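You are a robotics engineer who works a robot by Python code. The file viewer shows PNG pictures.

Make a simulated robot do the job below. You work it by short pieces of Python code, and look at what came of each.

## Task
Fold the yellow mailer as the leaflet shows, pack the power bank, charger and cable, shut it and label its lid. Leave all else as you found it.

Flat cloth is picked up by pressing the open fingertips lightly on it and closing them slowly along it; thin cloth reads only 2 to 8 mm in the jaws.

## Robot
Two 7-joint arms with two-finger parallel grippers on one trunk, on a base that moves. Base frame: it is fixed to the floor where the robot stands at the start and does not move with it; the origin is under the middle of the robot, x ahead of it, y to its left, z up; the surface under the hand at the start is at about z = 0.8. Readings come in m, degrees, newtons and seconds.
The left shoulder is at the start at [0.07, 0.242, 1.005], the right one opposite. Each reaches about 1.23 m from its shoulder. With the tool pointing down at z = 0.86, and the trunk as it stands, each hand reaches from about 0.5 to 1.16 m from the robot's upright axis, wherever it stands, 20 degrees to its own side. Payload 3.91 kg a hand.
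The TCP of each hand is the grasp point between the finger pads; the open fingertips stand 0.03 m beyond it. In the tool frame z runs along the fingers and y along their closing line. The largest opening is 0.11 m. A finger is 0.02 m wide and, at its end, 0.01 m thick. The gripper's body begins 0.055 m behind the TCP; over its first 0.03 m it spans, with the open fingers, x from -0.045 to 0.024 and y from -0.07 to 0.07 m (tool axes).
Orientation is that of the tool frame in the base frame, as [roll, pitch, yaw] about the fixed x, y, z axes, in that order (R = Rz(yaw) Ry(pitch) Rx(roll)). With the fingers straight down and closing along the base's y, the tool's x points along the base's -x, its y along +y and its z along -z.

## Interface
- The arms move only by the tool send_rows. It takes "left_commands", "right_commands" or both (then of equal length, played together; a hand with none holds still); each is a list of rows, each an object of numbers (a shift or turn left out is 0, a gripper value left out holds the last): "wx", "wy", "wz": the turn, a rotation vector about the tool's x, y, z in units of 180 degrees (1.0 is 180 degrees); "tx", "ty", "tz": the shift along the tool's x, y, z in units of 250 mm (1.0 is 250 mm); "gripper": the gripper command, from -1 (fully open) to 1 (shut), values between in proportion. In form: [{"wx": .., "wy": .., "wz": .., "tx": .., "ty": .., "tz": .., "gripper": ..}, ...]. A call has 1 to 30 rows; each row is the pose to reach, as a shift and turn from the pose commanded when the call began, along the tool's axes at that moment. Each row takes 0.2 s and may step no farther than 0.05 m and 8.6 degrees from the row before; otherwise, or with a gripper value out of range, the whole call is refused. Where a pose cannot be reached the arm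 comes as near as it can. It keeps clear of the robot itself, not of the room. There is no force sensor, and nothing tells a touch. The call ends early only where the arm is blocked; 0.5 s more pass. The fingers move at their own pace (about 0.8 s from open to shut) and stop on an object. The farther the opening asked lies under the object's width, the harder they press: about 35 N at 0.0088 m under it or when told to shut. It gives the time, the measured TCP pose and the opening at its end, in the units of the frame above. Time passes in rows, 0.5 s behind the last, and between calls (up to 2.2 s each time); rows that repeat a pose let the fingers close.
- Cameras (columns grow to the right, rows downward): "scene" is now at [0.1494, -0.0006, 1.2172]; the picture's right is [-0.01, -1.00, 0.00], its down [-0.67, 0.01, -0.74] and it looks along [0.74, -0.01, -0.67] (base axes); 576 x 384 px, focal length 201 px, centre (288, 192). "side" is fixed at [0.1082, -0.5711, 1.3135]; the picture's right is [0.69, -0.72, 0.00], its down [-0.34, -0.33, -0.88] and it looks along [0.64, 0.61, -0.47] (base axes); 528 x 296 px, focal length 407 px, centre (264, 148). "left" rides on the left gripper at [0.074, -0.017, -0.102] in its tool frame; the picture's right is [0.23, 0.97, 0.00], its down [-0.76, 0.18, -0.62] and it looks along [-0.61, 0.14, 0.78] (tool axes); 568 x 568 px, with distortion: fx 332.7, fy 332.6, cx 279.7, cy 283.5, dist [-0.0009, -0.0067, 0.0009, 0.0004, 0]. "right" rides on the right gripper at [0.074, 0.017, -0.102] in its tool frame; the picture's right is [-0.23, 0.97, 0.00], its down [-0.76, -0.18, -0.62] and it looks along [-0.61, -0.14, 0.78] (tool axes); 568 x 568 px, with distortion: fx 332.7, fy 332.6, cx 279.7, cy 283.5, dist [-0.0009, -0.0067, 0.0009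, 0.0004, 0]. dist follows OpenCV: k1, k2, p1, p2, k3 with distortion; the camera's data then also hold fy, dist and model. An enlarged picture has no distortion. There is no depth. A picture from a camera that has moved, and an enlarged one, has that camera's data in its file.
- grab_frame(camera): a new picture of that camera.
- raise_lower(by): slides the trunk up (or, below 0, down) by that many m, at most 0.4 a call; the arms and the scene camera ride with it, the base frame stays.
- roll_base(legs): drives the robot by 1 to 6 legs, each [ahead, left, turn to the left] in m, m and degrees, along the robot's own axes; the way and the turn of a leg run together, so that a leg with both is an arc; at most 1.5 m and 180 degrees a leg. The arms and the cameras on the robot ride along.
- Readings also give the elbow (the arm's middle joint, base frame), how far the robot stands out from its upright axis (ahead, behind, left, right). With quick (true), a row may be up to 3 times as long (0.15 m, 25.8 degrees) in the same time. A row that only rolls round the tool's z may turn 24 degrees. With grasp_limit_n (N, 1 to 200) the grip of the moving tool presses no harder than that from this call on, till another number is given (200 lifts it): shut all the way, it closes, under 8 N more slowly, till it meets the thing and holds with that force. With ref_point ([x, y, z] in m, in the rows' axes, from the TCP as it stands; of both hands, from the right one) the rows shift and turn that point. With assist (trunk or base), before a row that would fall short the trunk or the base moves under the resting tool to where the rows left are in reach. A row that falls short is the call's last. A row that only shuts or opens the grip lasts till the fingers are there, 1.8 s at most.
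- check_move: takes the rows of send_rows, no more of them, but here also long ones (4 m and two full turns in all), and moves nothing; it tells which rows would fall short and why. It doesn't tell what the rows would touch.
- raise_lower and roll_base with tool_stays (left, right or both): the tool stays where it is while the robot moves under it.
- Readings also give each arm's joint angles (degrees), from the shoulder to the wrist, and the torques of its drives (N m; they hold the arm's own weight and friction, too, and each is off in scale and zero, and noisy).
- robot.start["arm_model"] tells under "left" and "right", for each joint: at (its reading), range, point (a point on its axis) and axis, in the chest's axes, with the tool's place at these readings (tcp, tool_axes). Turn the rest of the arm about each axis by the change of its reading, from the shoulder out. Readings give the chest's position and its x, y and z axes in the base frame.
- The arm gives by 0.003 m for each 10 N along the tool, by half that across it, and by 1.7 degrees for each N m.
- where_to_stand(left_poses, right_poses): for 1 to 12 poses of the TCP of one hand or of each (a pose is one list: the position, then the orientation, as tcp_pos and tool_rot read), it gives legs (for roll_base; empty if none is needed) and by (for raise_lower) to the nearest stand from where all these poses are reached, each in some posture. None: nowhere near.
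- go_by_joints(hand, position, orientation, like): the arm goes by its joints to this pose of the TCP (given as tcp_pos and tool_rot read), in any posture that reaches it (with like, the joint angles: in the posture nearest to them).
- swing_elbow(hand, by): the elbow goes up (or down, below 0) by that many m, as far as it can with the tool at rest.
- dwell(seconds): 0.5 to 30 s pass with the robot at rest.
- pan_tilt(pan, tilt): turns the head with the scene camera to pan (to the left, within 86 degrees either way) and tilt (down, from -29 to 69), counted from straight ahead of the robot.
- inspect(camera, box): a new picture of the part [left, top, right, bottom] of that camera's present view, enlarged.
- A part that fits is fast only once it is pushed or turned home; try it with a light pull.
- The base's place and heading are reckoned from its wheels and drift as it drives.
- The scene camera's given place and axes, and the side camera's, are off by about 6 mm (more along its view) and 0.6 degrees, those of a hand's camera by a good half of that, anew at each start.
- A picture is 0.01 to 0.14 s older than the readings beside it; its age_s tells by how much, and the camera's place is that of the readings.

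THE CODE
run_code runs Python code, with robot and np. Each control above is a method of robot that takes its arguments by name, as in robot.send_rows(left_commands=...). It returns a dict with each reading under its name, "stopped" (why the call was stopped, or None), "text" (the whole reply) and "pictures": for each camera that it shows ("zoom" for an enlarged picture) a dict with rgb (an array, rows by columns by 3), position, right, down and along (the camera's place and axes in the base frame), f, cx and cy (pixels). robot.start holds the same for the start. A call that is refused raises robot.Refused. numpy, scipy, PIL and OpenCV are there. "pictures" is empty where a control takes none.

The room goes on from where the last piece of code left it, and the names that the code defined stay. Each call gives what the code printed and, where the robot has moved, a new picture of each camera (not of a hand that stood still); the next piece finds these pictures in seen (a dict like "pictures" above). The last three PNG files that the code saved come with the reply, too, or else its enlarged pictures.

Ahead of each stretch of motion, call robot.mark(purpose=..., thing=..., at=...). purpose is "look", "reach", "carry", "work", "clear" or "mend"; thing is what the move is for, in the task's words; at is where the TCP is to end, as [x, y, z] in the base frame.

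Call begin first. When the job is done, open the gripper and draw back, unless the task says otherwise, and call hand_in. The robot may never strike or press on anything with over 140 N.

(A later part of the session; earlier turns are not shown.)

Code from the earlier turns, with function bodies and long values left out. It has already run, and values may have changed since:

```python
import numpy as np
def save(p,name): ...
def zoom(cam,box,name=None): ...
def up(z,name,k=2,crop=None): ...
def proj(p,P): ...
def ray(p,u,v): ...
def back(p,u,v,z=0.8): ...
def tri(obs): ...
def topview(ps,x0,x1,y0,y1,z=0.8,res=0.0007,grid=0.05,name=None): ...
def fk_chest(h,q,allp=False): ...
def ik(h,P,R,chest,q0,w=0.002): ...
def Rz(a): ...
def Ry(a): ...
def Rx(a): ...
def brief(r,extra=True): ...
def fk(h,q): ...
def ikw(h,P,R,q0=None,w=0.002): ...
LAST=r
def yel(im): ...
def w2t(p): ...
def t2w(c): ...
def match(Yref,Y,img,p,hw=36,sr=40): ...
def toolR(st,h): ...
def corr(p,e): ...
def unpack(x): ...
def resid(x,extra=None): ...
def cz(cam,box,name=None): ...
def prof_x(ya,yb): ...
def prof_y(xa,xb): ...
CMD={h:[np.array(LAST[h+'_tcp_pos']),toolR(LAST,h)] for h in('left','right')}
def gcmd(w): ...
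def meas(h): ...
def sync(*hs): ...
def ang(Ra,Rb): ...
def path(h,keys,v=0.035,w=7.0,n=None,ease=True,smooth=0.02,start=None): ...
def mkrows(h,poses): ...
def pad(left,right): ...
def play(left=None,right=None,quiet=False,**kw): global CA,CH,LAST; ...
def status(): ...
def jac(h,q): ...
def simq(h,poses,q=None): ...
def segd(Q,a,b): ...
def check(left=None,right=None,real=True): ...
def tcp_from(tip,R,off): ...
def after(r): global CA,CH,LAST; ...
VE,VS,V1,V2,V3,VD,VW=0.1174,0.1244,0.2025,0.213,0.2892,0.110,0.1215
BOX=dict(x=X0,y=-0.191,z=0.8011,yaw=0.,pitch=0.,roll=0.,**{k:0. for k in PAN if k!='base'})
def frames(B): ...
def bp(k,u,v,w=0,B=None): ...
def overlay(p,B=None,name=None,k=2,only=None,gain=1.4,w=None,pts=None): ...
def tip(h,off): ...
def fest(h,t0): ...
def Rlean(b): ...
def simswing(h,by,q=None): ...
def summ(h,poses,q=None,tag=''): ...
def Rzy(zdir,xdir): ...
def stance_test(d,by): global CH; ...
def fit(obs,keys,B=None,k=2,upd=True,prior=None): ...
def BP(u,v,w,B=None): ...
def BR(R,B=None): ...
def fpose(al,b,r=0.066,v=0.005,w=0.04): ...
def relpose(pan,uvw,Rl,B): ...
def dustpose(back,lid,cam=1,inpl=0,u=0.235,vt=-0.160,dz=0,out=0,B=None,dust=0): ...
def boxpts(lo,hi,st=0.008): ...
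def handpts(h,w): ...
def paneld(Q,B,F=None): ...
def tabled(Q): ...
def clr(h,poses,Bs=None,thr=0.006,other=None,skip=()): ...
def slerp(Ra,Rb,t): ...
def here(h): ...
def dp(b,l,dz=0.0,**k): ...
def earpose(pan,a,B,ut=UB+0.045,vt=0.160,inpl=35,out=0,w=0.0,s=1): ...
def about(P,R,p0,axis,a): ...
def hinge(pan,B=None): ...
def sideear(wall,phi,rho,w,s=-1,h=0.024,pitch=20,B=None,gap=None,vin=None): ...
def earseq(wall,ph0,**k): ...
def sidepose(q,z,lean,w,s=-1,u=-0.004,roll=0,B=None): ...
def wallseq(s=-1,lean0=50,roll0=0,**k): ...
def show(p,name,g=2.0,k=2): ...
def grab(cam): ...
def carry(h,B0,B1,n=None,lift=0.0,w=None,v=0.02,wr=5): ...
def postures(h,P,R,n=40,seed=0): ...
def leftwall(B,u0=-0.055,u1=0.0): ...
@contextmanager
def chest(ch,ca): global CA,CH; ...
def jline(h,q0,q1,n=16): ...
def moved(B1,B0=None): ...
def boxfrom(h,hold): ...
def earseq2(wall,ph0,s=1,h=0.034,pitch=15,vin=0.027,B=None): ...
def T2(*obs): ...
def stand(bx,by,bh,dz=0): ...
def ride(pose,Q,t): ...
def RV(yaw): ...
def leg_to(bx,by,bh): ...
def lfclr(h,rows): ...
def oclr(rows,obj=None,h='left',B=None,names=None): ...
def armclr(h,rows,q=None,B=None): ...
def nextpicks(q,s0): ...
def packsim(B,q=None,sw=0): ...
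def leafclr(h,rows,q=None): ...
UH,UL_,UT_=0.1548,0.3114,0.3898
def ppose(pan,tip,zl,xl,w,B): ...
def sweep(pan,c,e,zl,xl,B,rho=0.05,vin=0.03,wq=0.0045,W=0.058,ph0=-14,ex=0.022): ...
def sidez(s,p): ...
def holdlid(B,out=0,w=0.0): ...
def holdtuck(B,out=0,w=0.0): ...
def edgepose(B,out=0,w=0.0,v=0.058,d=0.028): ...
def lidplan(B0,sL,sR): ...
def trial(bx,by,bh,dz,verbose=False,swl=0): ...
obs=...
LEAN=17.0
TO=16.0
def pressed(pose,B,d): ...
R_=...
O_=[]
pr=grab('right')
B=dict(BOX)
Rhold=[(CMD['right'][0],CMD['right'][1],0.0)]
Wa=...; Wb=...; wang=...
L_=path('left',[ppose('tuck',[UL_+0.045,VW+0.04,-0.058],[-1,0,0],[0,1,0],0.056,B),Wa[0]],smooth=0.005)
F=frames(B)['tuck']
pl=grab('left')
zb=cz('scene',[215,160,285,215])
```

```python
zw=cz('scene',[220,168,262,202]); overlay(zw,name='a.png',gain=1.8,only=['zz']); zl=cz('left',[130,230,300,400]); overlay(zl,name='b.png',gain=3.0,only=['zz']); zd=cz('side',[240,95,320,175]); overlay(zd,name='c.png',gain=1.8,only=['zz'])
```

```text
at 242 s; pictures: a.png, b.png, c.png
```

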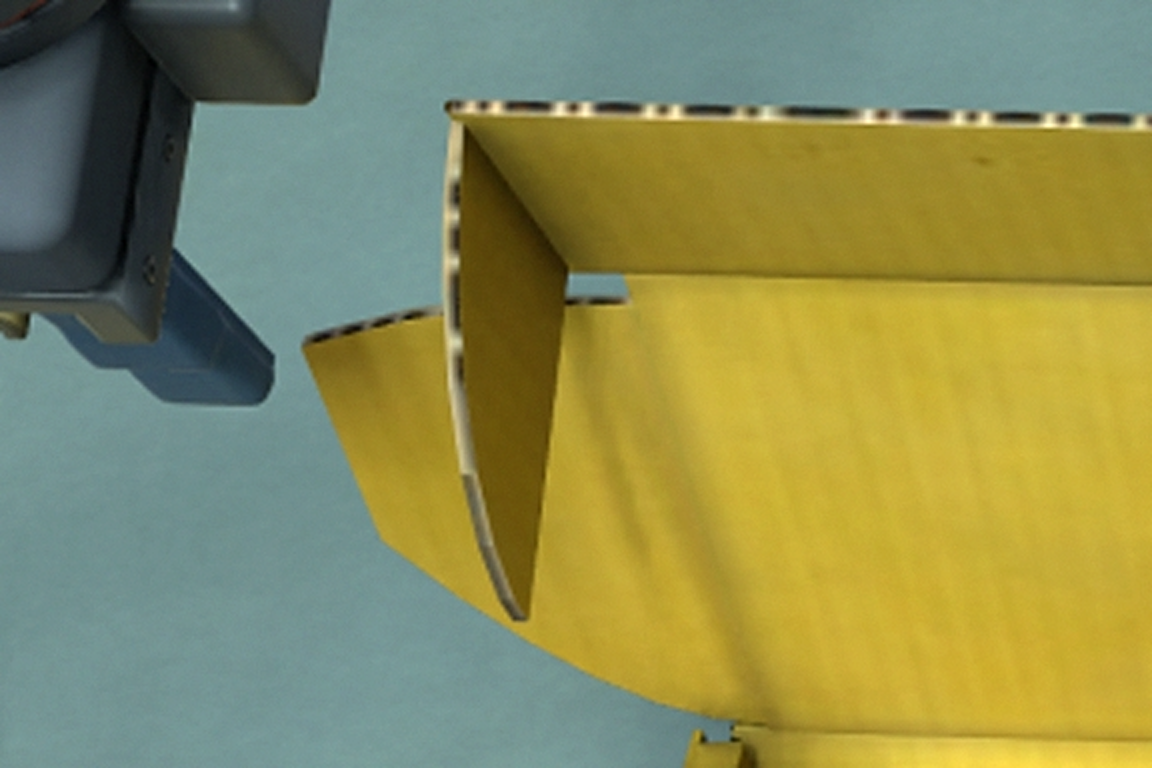

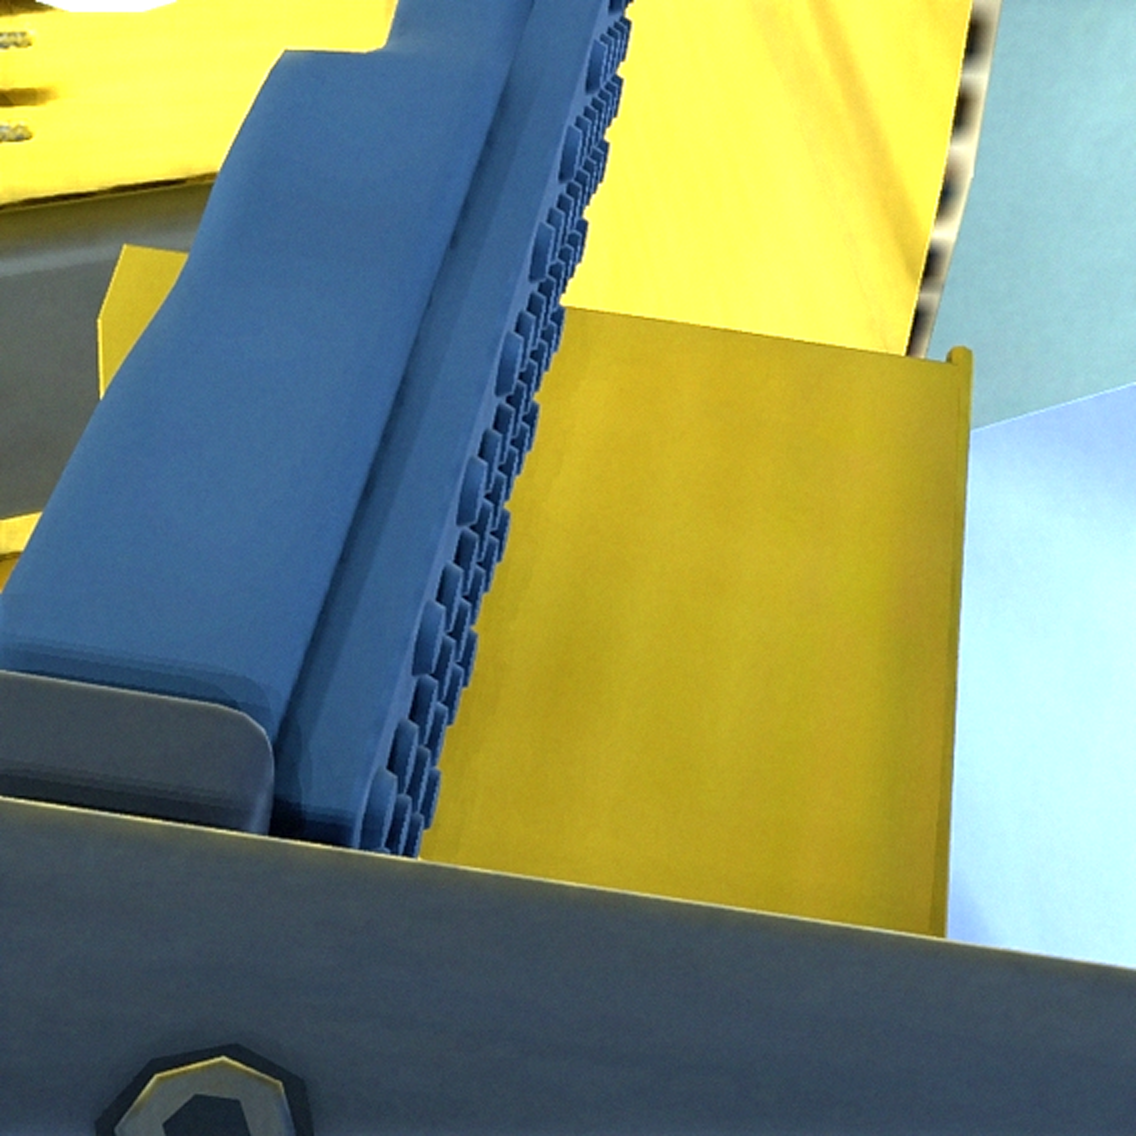

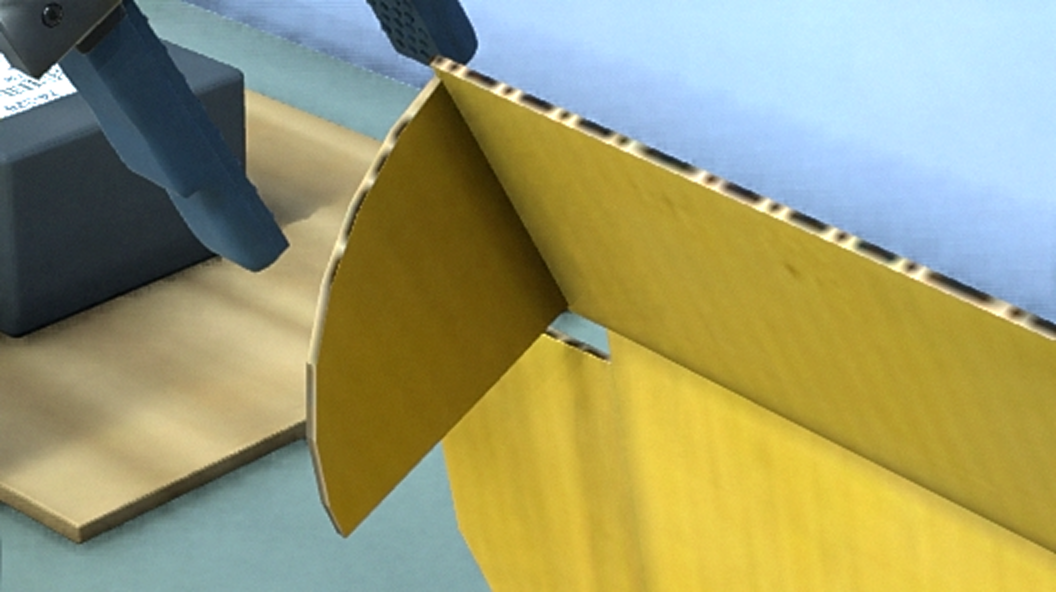

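```python
def vof(p,px,pan,u,w,B=None,k=2):
    R,t=frames(B or BOX)[pan]; o,d=ray(p,px[0]/k,px[1]/k); o=R.T@(o-t); d=R.T@d
    s=np.linalg.lstsq(d[[0,2]][:,None],np.array([u-o[0],w-o[2]]),rcond=None)[0][0]; X=o+d*s
    return round(X[1]*1000,2),np.round((X[[0,2]]-[u,w])*1000,1)
for n,p,pts in (('scene',zw,((467,123,.3853,.00115),(568,272,.3148,.00115),(528,620,.3193,.0705),(472,474,.3593,.0555))),('side',zd,((443,82,.3853,.00115),(570,308,.3148,.00115),(346,537,.3193,.0705))),('left',zl,((945,362,.3148,.00115),(124,244,.3193,.0705)))):
    print(n,[vof(p,(a,b),'tuck',u,w) for a,b,u,w in pts])
R,t=frames(BOX)['tuck']
for a,b in (((467,123),(443,82)),((568,272),(570,308)),((528,620),(346,537))): X,e=T2((zw,*a),(zd,*b)); print(np.round(R.T@(X-t),4),e)
```

```text
scene [(np.float64(119.0), array([-0.3,  0.8])), (np.float64(119.87), array([-0.2,  0.6])), (np.float64(117.84), array([-0.3,  0.9])), (np.float64(118.67), array([-0.5,  1.6]))]
side [(np.float64(128.19), array([-0.9,  1.7])), (np.float64(127.88), array([-0.5,  1.1])), (np.float64(125.35), array([-0.5,  1.8]))]
left [(np.float64(121.81), array([ 0.2, -1.3])), (np.float64(122.09), array([-0. , -0.1]))]
[0.3963 0.1152 0.0079] [0.0011, 0.0011]
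[0.3271 0.116  0.0073] [0.0006, 0.0006]
[0.3307 0.1142 0.0753] [0.0004, 0.0004]
at 242 s; pictures: none, as the robot has not moved
```

```python
BOX['wingL']=91; B=dict(BOX)
Da,Db,dang=sweep('lid',[UH+0.100,VD,0],[0,1,0],sidez(1,35),[-1,0,0],B,rho=0.047,vin=0.028,ph0=-20,ex=0.028,wq=0.007,W=0.056)
k1=ppose('lid',[UH+0.15,0.20,-0.045],sidez(1,55),[-1,0,0],0.056,B)
k1=ppose('lid',[UH+0.16,0.195,-0.040],sidez(1,65),[-0.5,1,0],0.056,B)
k2=ppose('lid',[UH+0.12,0.175,-0.056],sidez(1,42),[-1,0,0],0.056,B)
L_=path('left',[k1,k2,Da[0]],smooth=0.005,w=8)
clr('left',L_,thr=0.008); clr('left',Da+Db,[dict(B,dustL=a) for a in dang],thr=0.007,skip=('f:dustL',),other=Rhold); summ('left',L_+Da+Db); print(leafclr('left',L_+Da+Db))
```

```text
left 7 f-:dustL 6
left 8 f-:dustL 4
left 10 f+:lid 4
left 11 f+:lid 1; f-:lid 6
left 12 f+:lid 1; f-:lid 4
left 13 f+:lid 1; f-:lid 4
left 14 f+:lid 1; f-:lid 4
left 15 f+:lid 6
 left 28 end [ 64.  52. -80.  87. 130. -51. -92.] margin [83. 70. 49. 34. 33. 53. 77.] err 0.0 elb [0.13 0.25 1.2 ] leaf 0.061 maxstep 12.0
(array([0.063, 0.079]), np.float64(0.083))
at 242 s; pictures: none, as the robot has not moved
```

```python
robot.mark(purpose='work',thing='left dust flap of the lid',at=[float(x) for x in Da[-1][0]])
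play(L_+Da[1:]); print('squeeze',LAST['left_gripper_width'])
pl=grab('left'); overlay(pl,dict(B,dustL=168),name='a.png',gain=2.0); zb=cz('scene',[210,140,340,250]); overlay(zb,dict(B,dustL=168),name='c.png',gain=1.8)
```

```text
left P [ 0.5493 -0.2294  0.9912] err mm [-0.9 -0.8 -1.1] rot err [-0.3  0.1 -0.4] w 0.0066 q [64.4, 48.8, -79.4, 89.3, 125.5, -47.6, -87.2] elb [0.1456, 0.2291, 1.1927]
right P [ 0.4899 -0.4654  1.0784] err mm [2.  0.4 1.3] rot err [ 0.1 -0.5  0. ] w 0.0024 q [25.5, 19.1, -18.4, 97.3, -74.2, 66.3, -93.9] elb [0.0136, -0.7994, 0.9035]
t 247.2 chest [-0.2837, -0.3795, 1.3534]
squeeze 0.0066
at 247 s; pictures: scene, left, side, a.png, c.png
```

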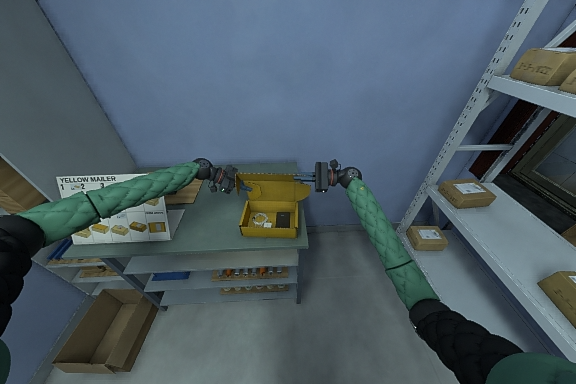

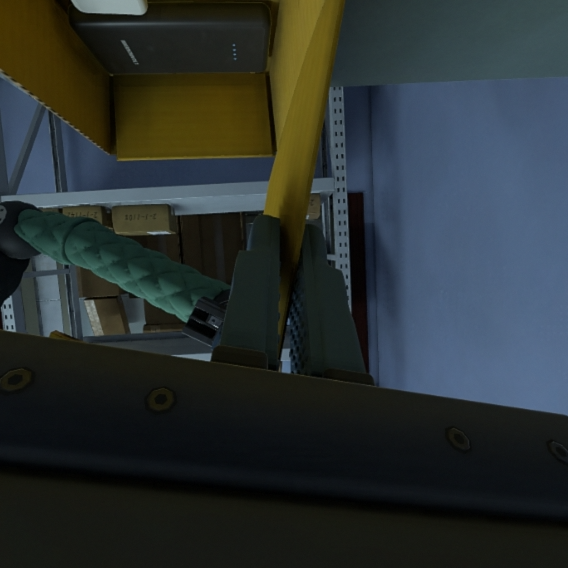

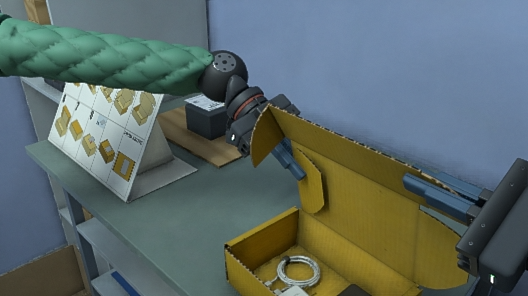

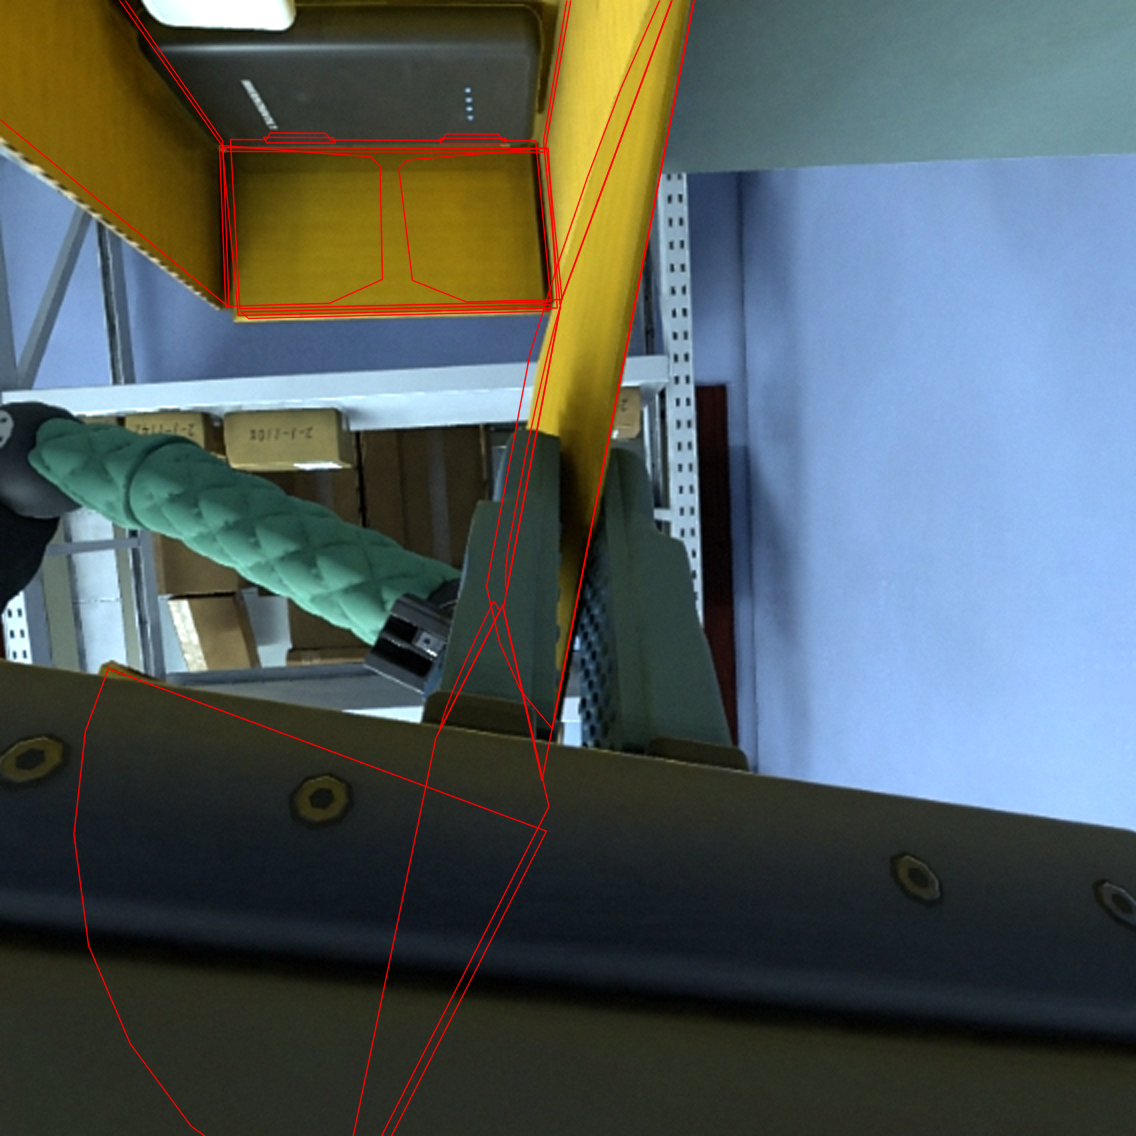

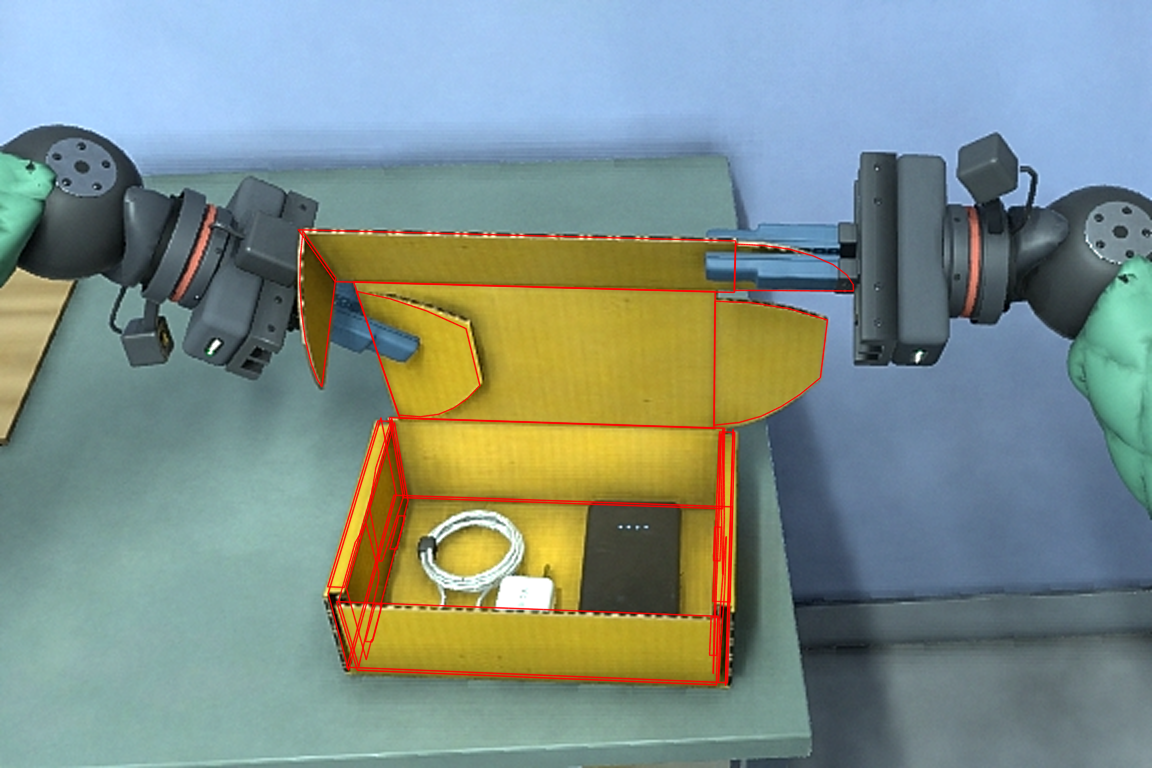

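```python
sq_=[(Da[-1][0],Da[-1][1],0.0039)]*2
BOX['dustL']=91; B=dict(BOX); EV=0.056; ED=0.034
k1=ppose('lid',[UH+0.125,0.165,0.008],sidez(1,42),[-1,0,0],0.05,B)
k2=ppose('tuck',[UT_+0.018,0.155,0.0],sidez(1,72),[-0.5,1,0],0.04,B)
k3=ppose('tuck',[UT_+0.016,EV+0.01,0.0],[-1,0,0],[0,1,0],0.03,B)
L_=path('left',[k1,k2,k3,edgepose(B,0.042,0.03,EV,ED)],start=Db[-1],smooth=0.005,w=8)
clr('left',L_,thr=0.008,other=Rhold); summ('left',Db+L_); print(leafclr('left',Db+L_))
robot.mark(purpose='reach',thing='tuck flap of the yellow mailer',at=[float(x) for x in edgepose(B,0,0,EV,ED)[0]])
play(sq_+Db+L_)
pl=grab('left'); overlay(pl,name='a.png',gain=2.0); zw=cz('scene',[220,168,285,225]); overlay(zw,name='c.png',gain=1.8)
```

```text
left 14 end [ 90.  45. -97. 116.  58. -73. -17.] margin [79. 68. 50. 27. 36. 42. 80.] err 0.0 elb [0.2  0.2  1.35] leaf 0.076 maxstep 12.0
(array([0.085, 0.094]), np.float64(0.098))
left P [ 0.4771 -0.2712  1.132 ] err mm [-0.8  0.3  0.7] rot err [-0.3 -0.   0.1] w 0.0309 q [89.4, 45.5, -95.7, 117.4, 57.4, -74.2, -16.6] elb [0.1997, 0.2094, 1.3477]
right P [ 0.4878 -0.4636  1.0773] err mm [-0.1  2.2  0.2] rot err [ 0.1 -0.5  0.1] w 0.0024 q [25.4, 19.0, -18.5, 97.1, -74.2, 66.3, -94.2] elb [0.0148, -0.7977, 0.9067]
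t 251.5 chest [-0.2848, -0.3803, 1.3563]
at 252 s; pictures: scene, left, side, a.png, c.png
```

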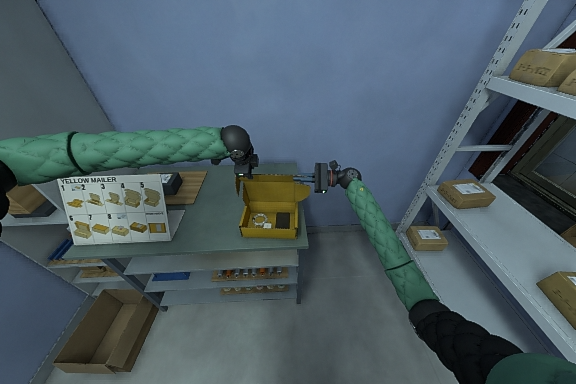

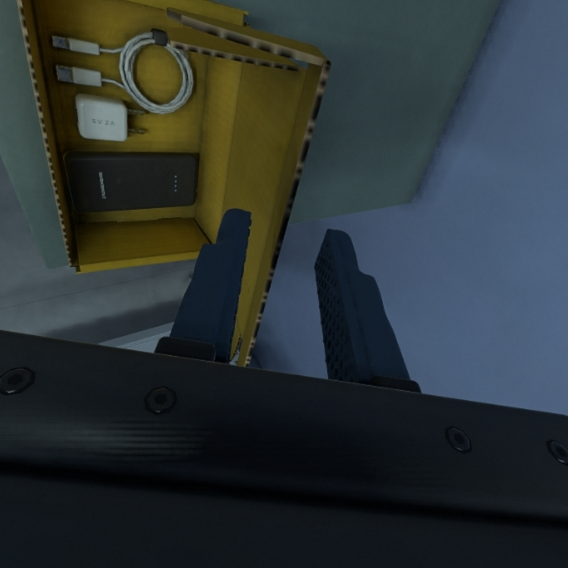

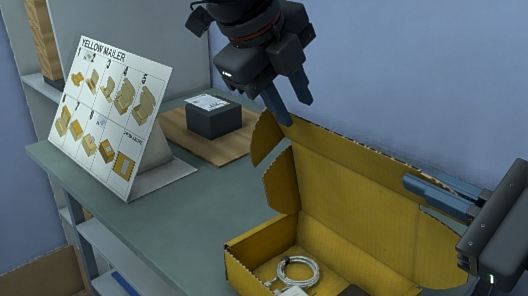

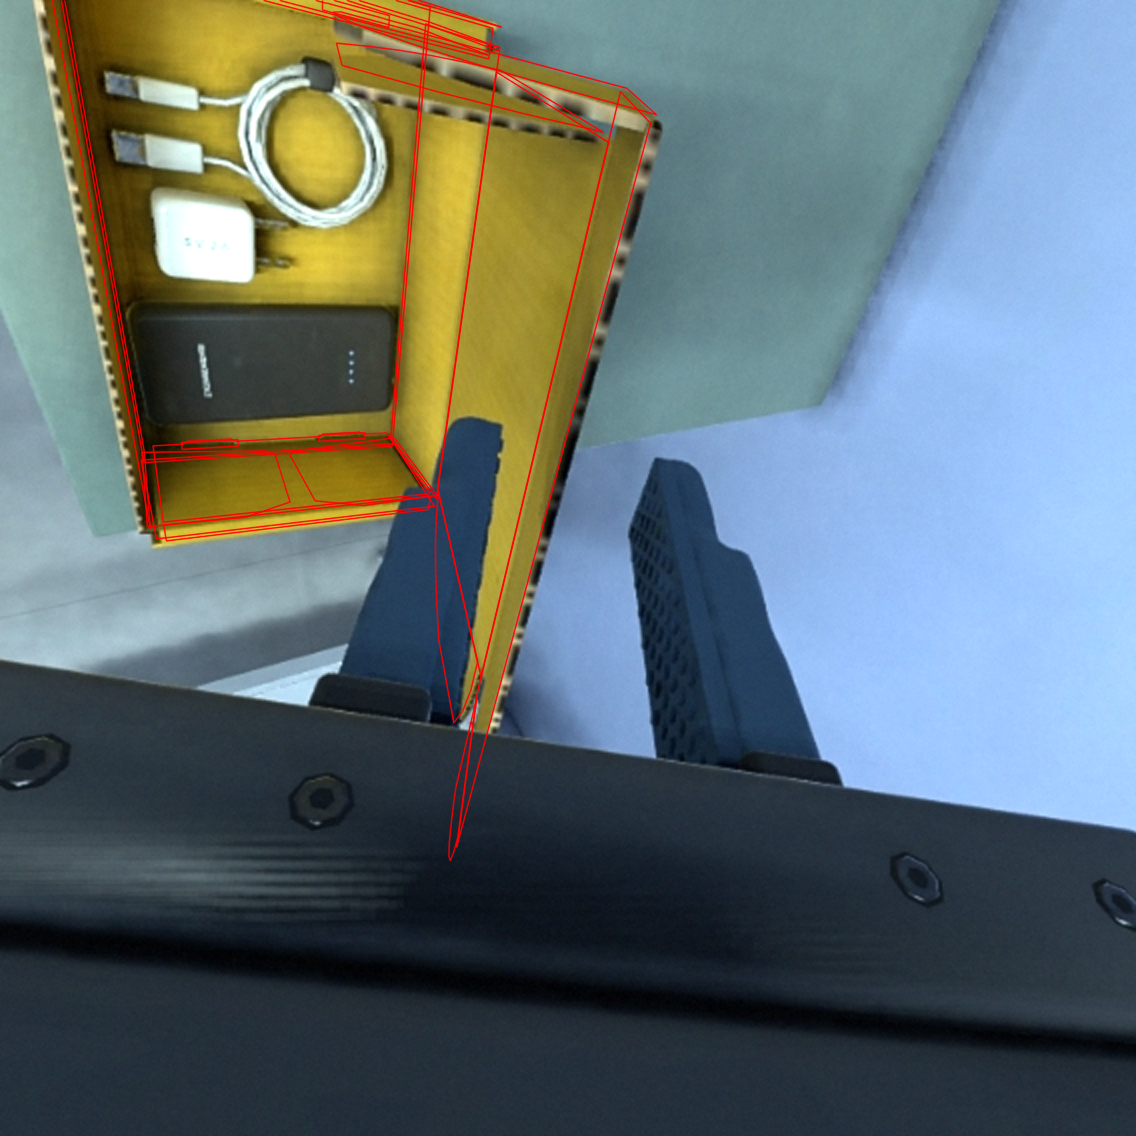

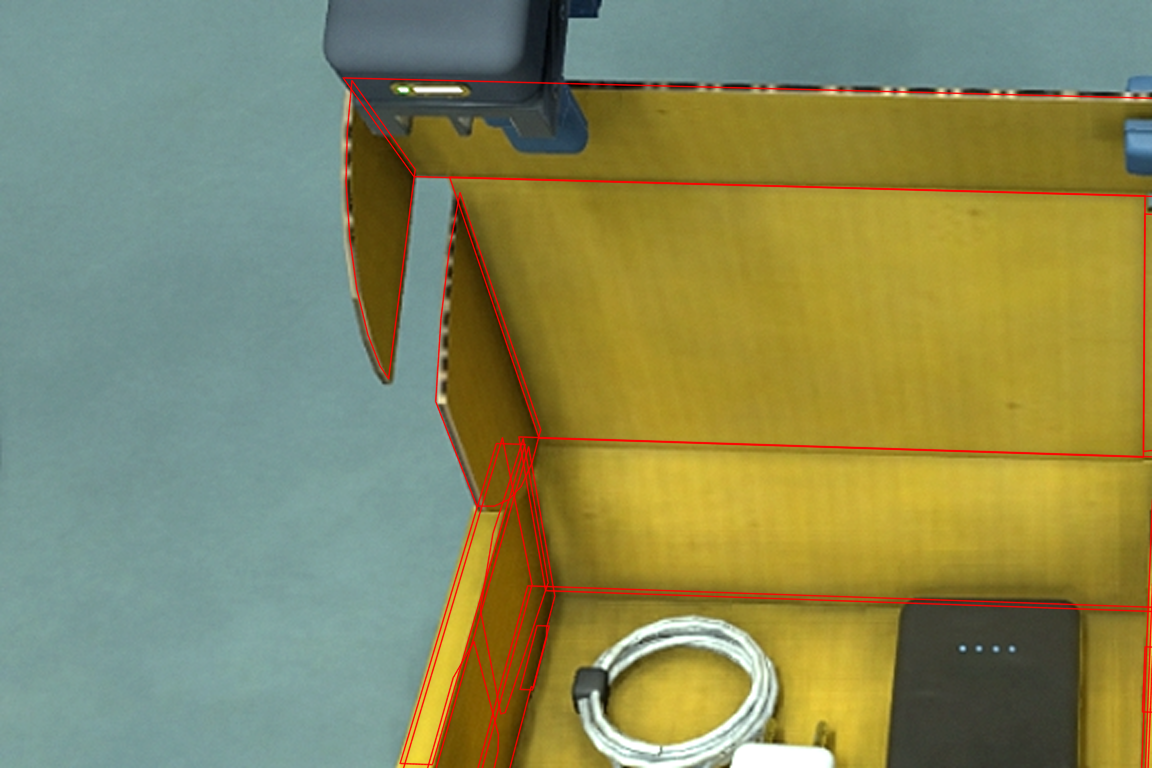

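```python
zl=cz('left',[160,0,340,90]); overlay(zl,name='a.png',gain=2.2,only=['zz']); print(zl['rgb'].shape)
```

```text
(568, 568, 3)
at 252 s; pictures: a.png
```

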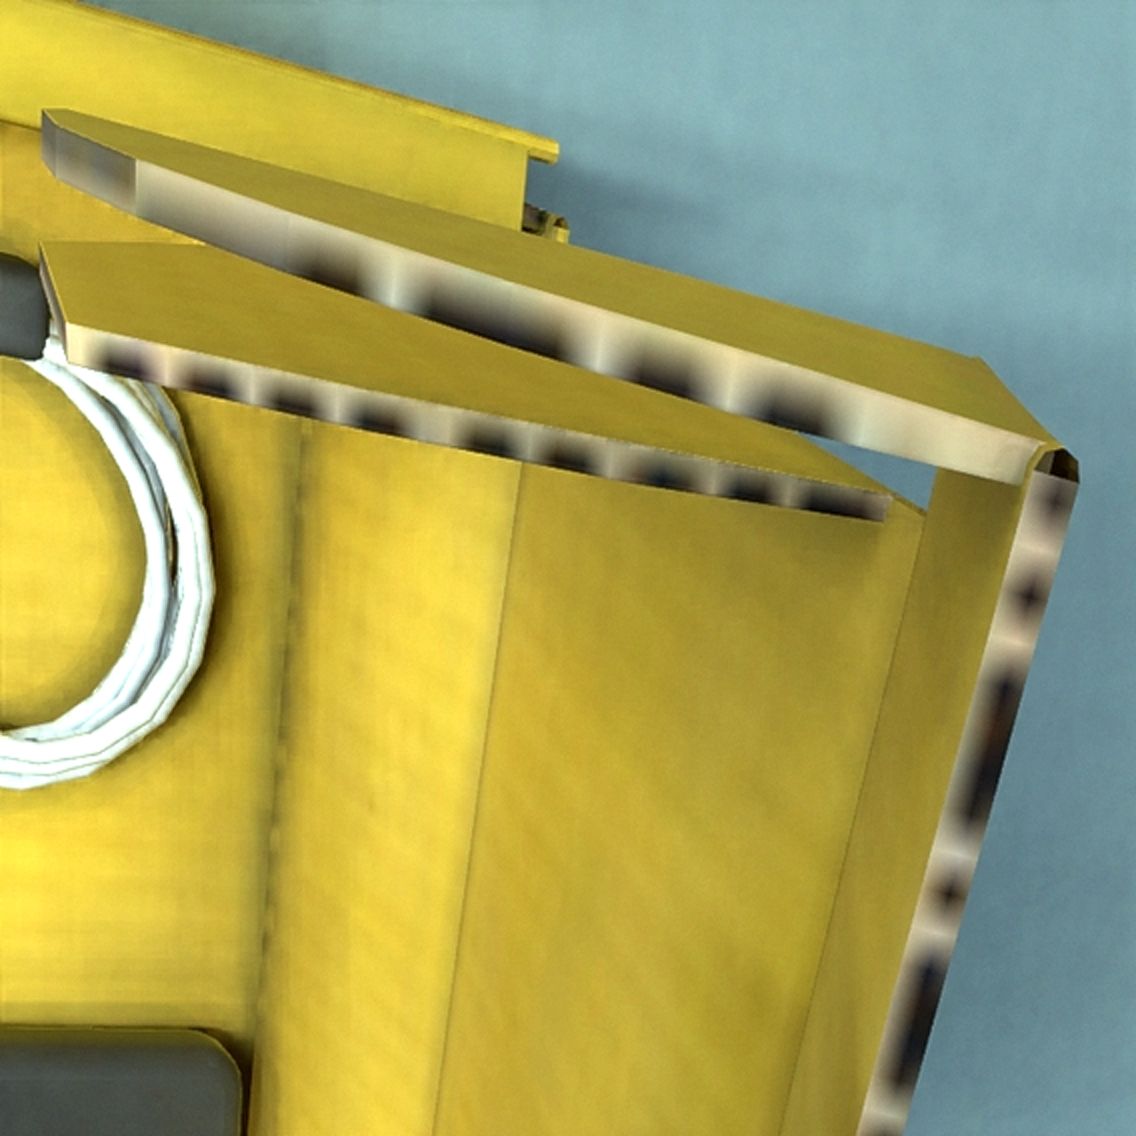

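```python
print([vof(zl,(a,b),'tuck',u,w) for a,b,u,w in ((966,357,.3148,.0012),(66,110,.3193,.0705),(1043,442,.3853,.0012),(136,158,.3593,.0555))])
R,t=frames(BOX)['tuck']
def onplane(p,px,pan,axis,val,B=None,k=2):
    R,t=frames(B or BOX)[pan]; o,d=ray(p,px[0]/k,px[1]/k); o=R.T@(o-t); d=R.T@d; return o+d*(val-o[axis])/d[axis]
e0,e1=onplane(zl,(1033,472),'tuck',0,UT_),onplane(zl,(857,1136),'tuck',0,UT_); print(e0,e1,np.degrees(np.arctan2(e1[2]-e0[2],e0[1]-e1[1])))
a,b=onplane(zl,(966,357),'tuck',0,.3148),onplane(zl,(66,110),'tuck',0,.3193); print(a,b,np.degrees(np.arctan2(b[2]-a[2],b[1]-a[1])))
a,b=onplane(zl,(890,495),'lid',0,.3018),onplane(zl,(66,323),'lid',0,.2858); print('dust',a,b,np.degrees(np.arctan2(b[2]-a[2],b[1]-a[1])))
```

```text
[(np.float64(122.47), array([ 0.1, -1.1])), (np.float64(121.63), array([0.1, 0.4])), (np.float64(122.21), array([ 0. , -0.3])), (np.float64(121.89), array([0.2, 0.8]))]
[0.3898 0.1211 0.0015] [0.3898 0.0842 0.0015] -0.06259493351822339
[0.3148 0.1225 0.0001] [0.3193 0.1216 0.071 ] 90.67873542473407
dust [0.3018 0.1108 0.0001] [0.2858 0.107  0.0697] 93.15347211254021
at 252 s; pictures: none, as the robot has not moved
```

```python
BOX.update(wingL=90.7,dustL=93.2); B=dict(BOX); EV=0.064
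L_=[edgepose(B,o,w,EV,ED) for o,w in ((0.034,0.026),(0.018,0.022),(0.004,0.018),(0,0.010),(0,0.0),(0,0.0))]+[pressed(edgepose(B,0,0.0,EV,ED),B,0.0012)]
def wingR_rows(B,wq):
    Wa,Wb,wang=sweep('tuck',[UL_+0.028,-VW,0],[0,-1,0],sidez(-1,15),[1,0,0],B,rho=0.045,vin=0.0325,ph0=-24,wq=wq,W=0.056,ex=0.026)
    return Wa[:11]+Wa[12:],Wb,wang[:11]+wang[12:]
Wa,Wb,wang=wingR_rows(B,0.0125)
Rc_=tuple(CMD['right'])
R_=[(Rc_[0],Rc_[1],0.0)]*7+[(Rc_[0],Rc_[1],0.014),holdtuck(B,0.012,0.024)]
k2=ppose('tuck',[UL_+0.040,-0.202,-0.040],sidez(-1,10),[1,0,0],0.05,B); k3=ppose('tuck',[UL_+0.034,-0.185,-0.054],sidez(-1,14),[1,0,0],0.056,B)
R_+=path('right',[holdtuck(B,0.092,0.026),(k2[0],k2[1],k2[2],0.022),(k3[0],k3[1],k3[2],0.02),Wa[0]],start=R_[-1],v=0.03,smooth=0.003)
Lhold=[L_[-1]]
clr('left',L_,thr=0.006,skip=('f:tuck',)); clr('right',R_[8:],thr=0.007,other=Lhold); clr('right',Wa+Wb,[dict(B,wingR=a) for a in wang],thr=0.006,skip=('f:wingR',),other=Lhold); summ('right',R_+Wa+Wb)
```

```text
right 10 f+:tuck 4
right 11 f+:tuck 4
right 12 f+:tuck 4
right 13 f+:tuck 4
right 14 f+:tuck 6
 right 35 end [ 25.  26. -21. 101. -85.  63. -86.] margin [ 90.  42. 122.  43.  75.  44.  76.] err 0.0 elb [ 0.   -0.86  0.93] leaf 0.575 maxstep 4.0
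at 252 s; pictures: none, as the robot has not moved
```

```python
robot.mark(purpose='work',thing='right wing of the tuck flap',at=[float(x) for x in Wa[-1][0]])
play(L_,R_+Wa[1:]); print('squeeze',LAST['right_gripper_width'],LAST['left_gripper_width'])
pr=grab('right'); overlay(pr,dict(B,wingR=165),name='a.png',gain=2.0); zw=cz('scene',[275,160,335,215]); overlay(zw,dict(B,wingR=165),name='c.png',gain=1.8); pl=grab('left'); overlay(pl,dict(B,wingR=165),name='b.png',gain=2.0)
```

```text
left P [ 0.499  -0.2671  1.0942] err mm [-1.1 -1.2  0.3] rot err [-0.2 -0.6 -0. ] w 0.0019 q [87.5, 44.9, -97.0, 114.4, 54.6, -71.1, -17.5] elb [0.2039, 0.2044, 1.3302]
right P [ 0.4978 -0.4471  1.0616] err mm [-0.4  1.7  0.5] rot err [-0.2  0.2  0.2] w 0.0125 q [28.0, 23.1, -25.0, 101.0, -89.5, 60.1, -81.6] elb [0.0231, -0.8312, 0.9236]
t 258.7 chest [-0.2844, -0.3794, 1.3537]
squeeze 0.0125 0.0019
at 259 s; pictures: scene, right, left, side, a.png, c.png, b.png
```

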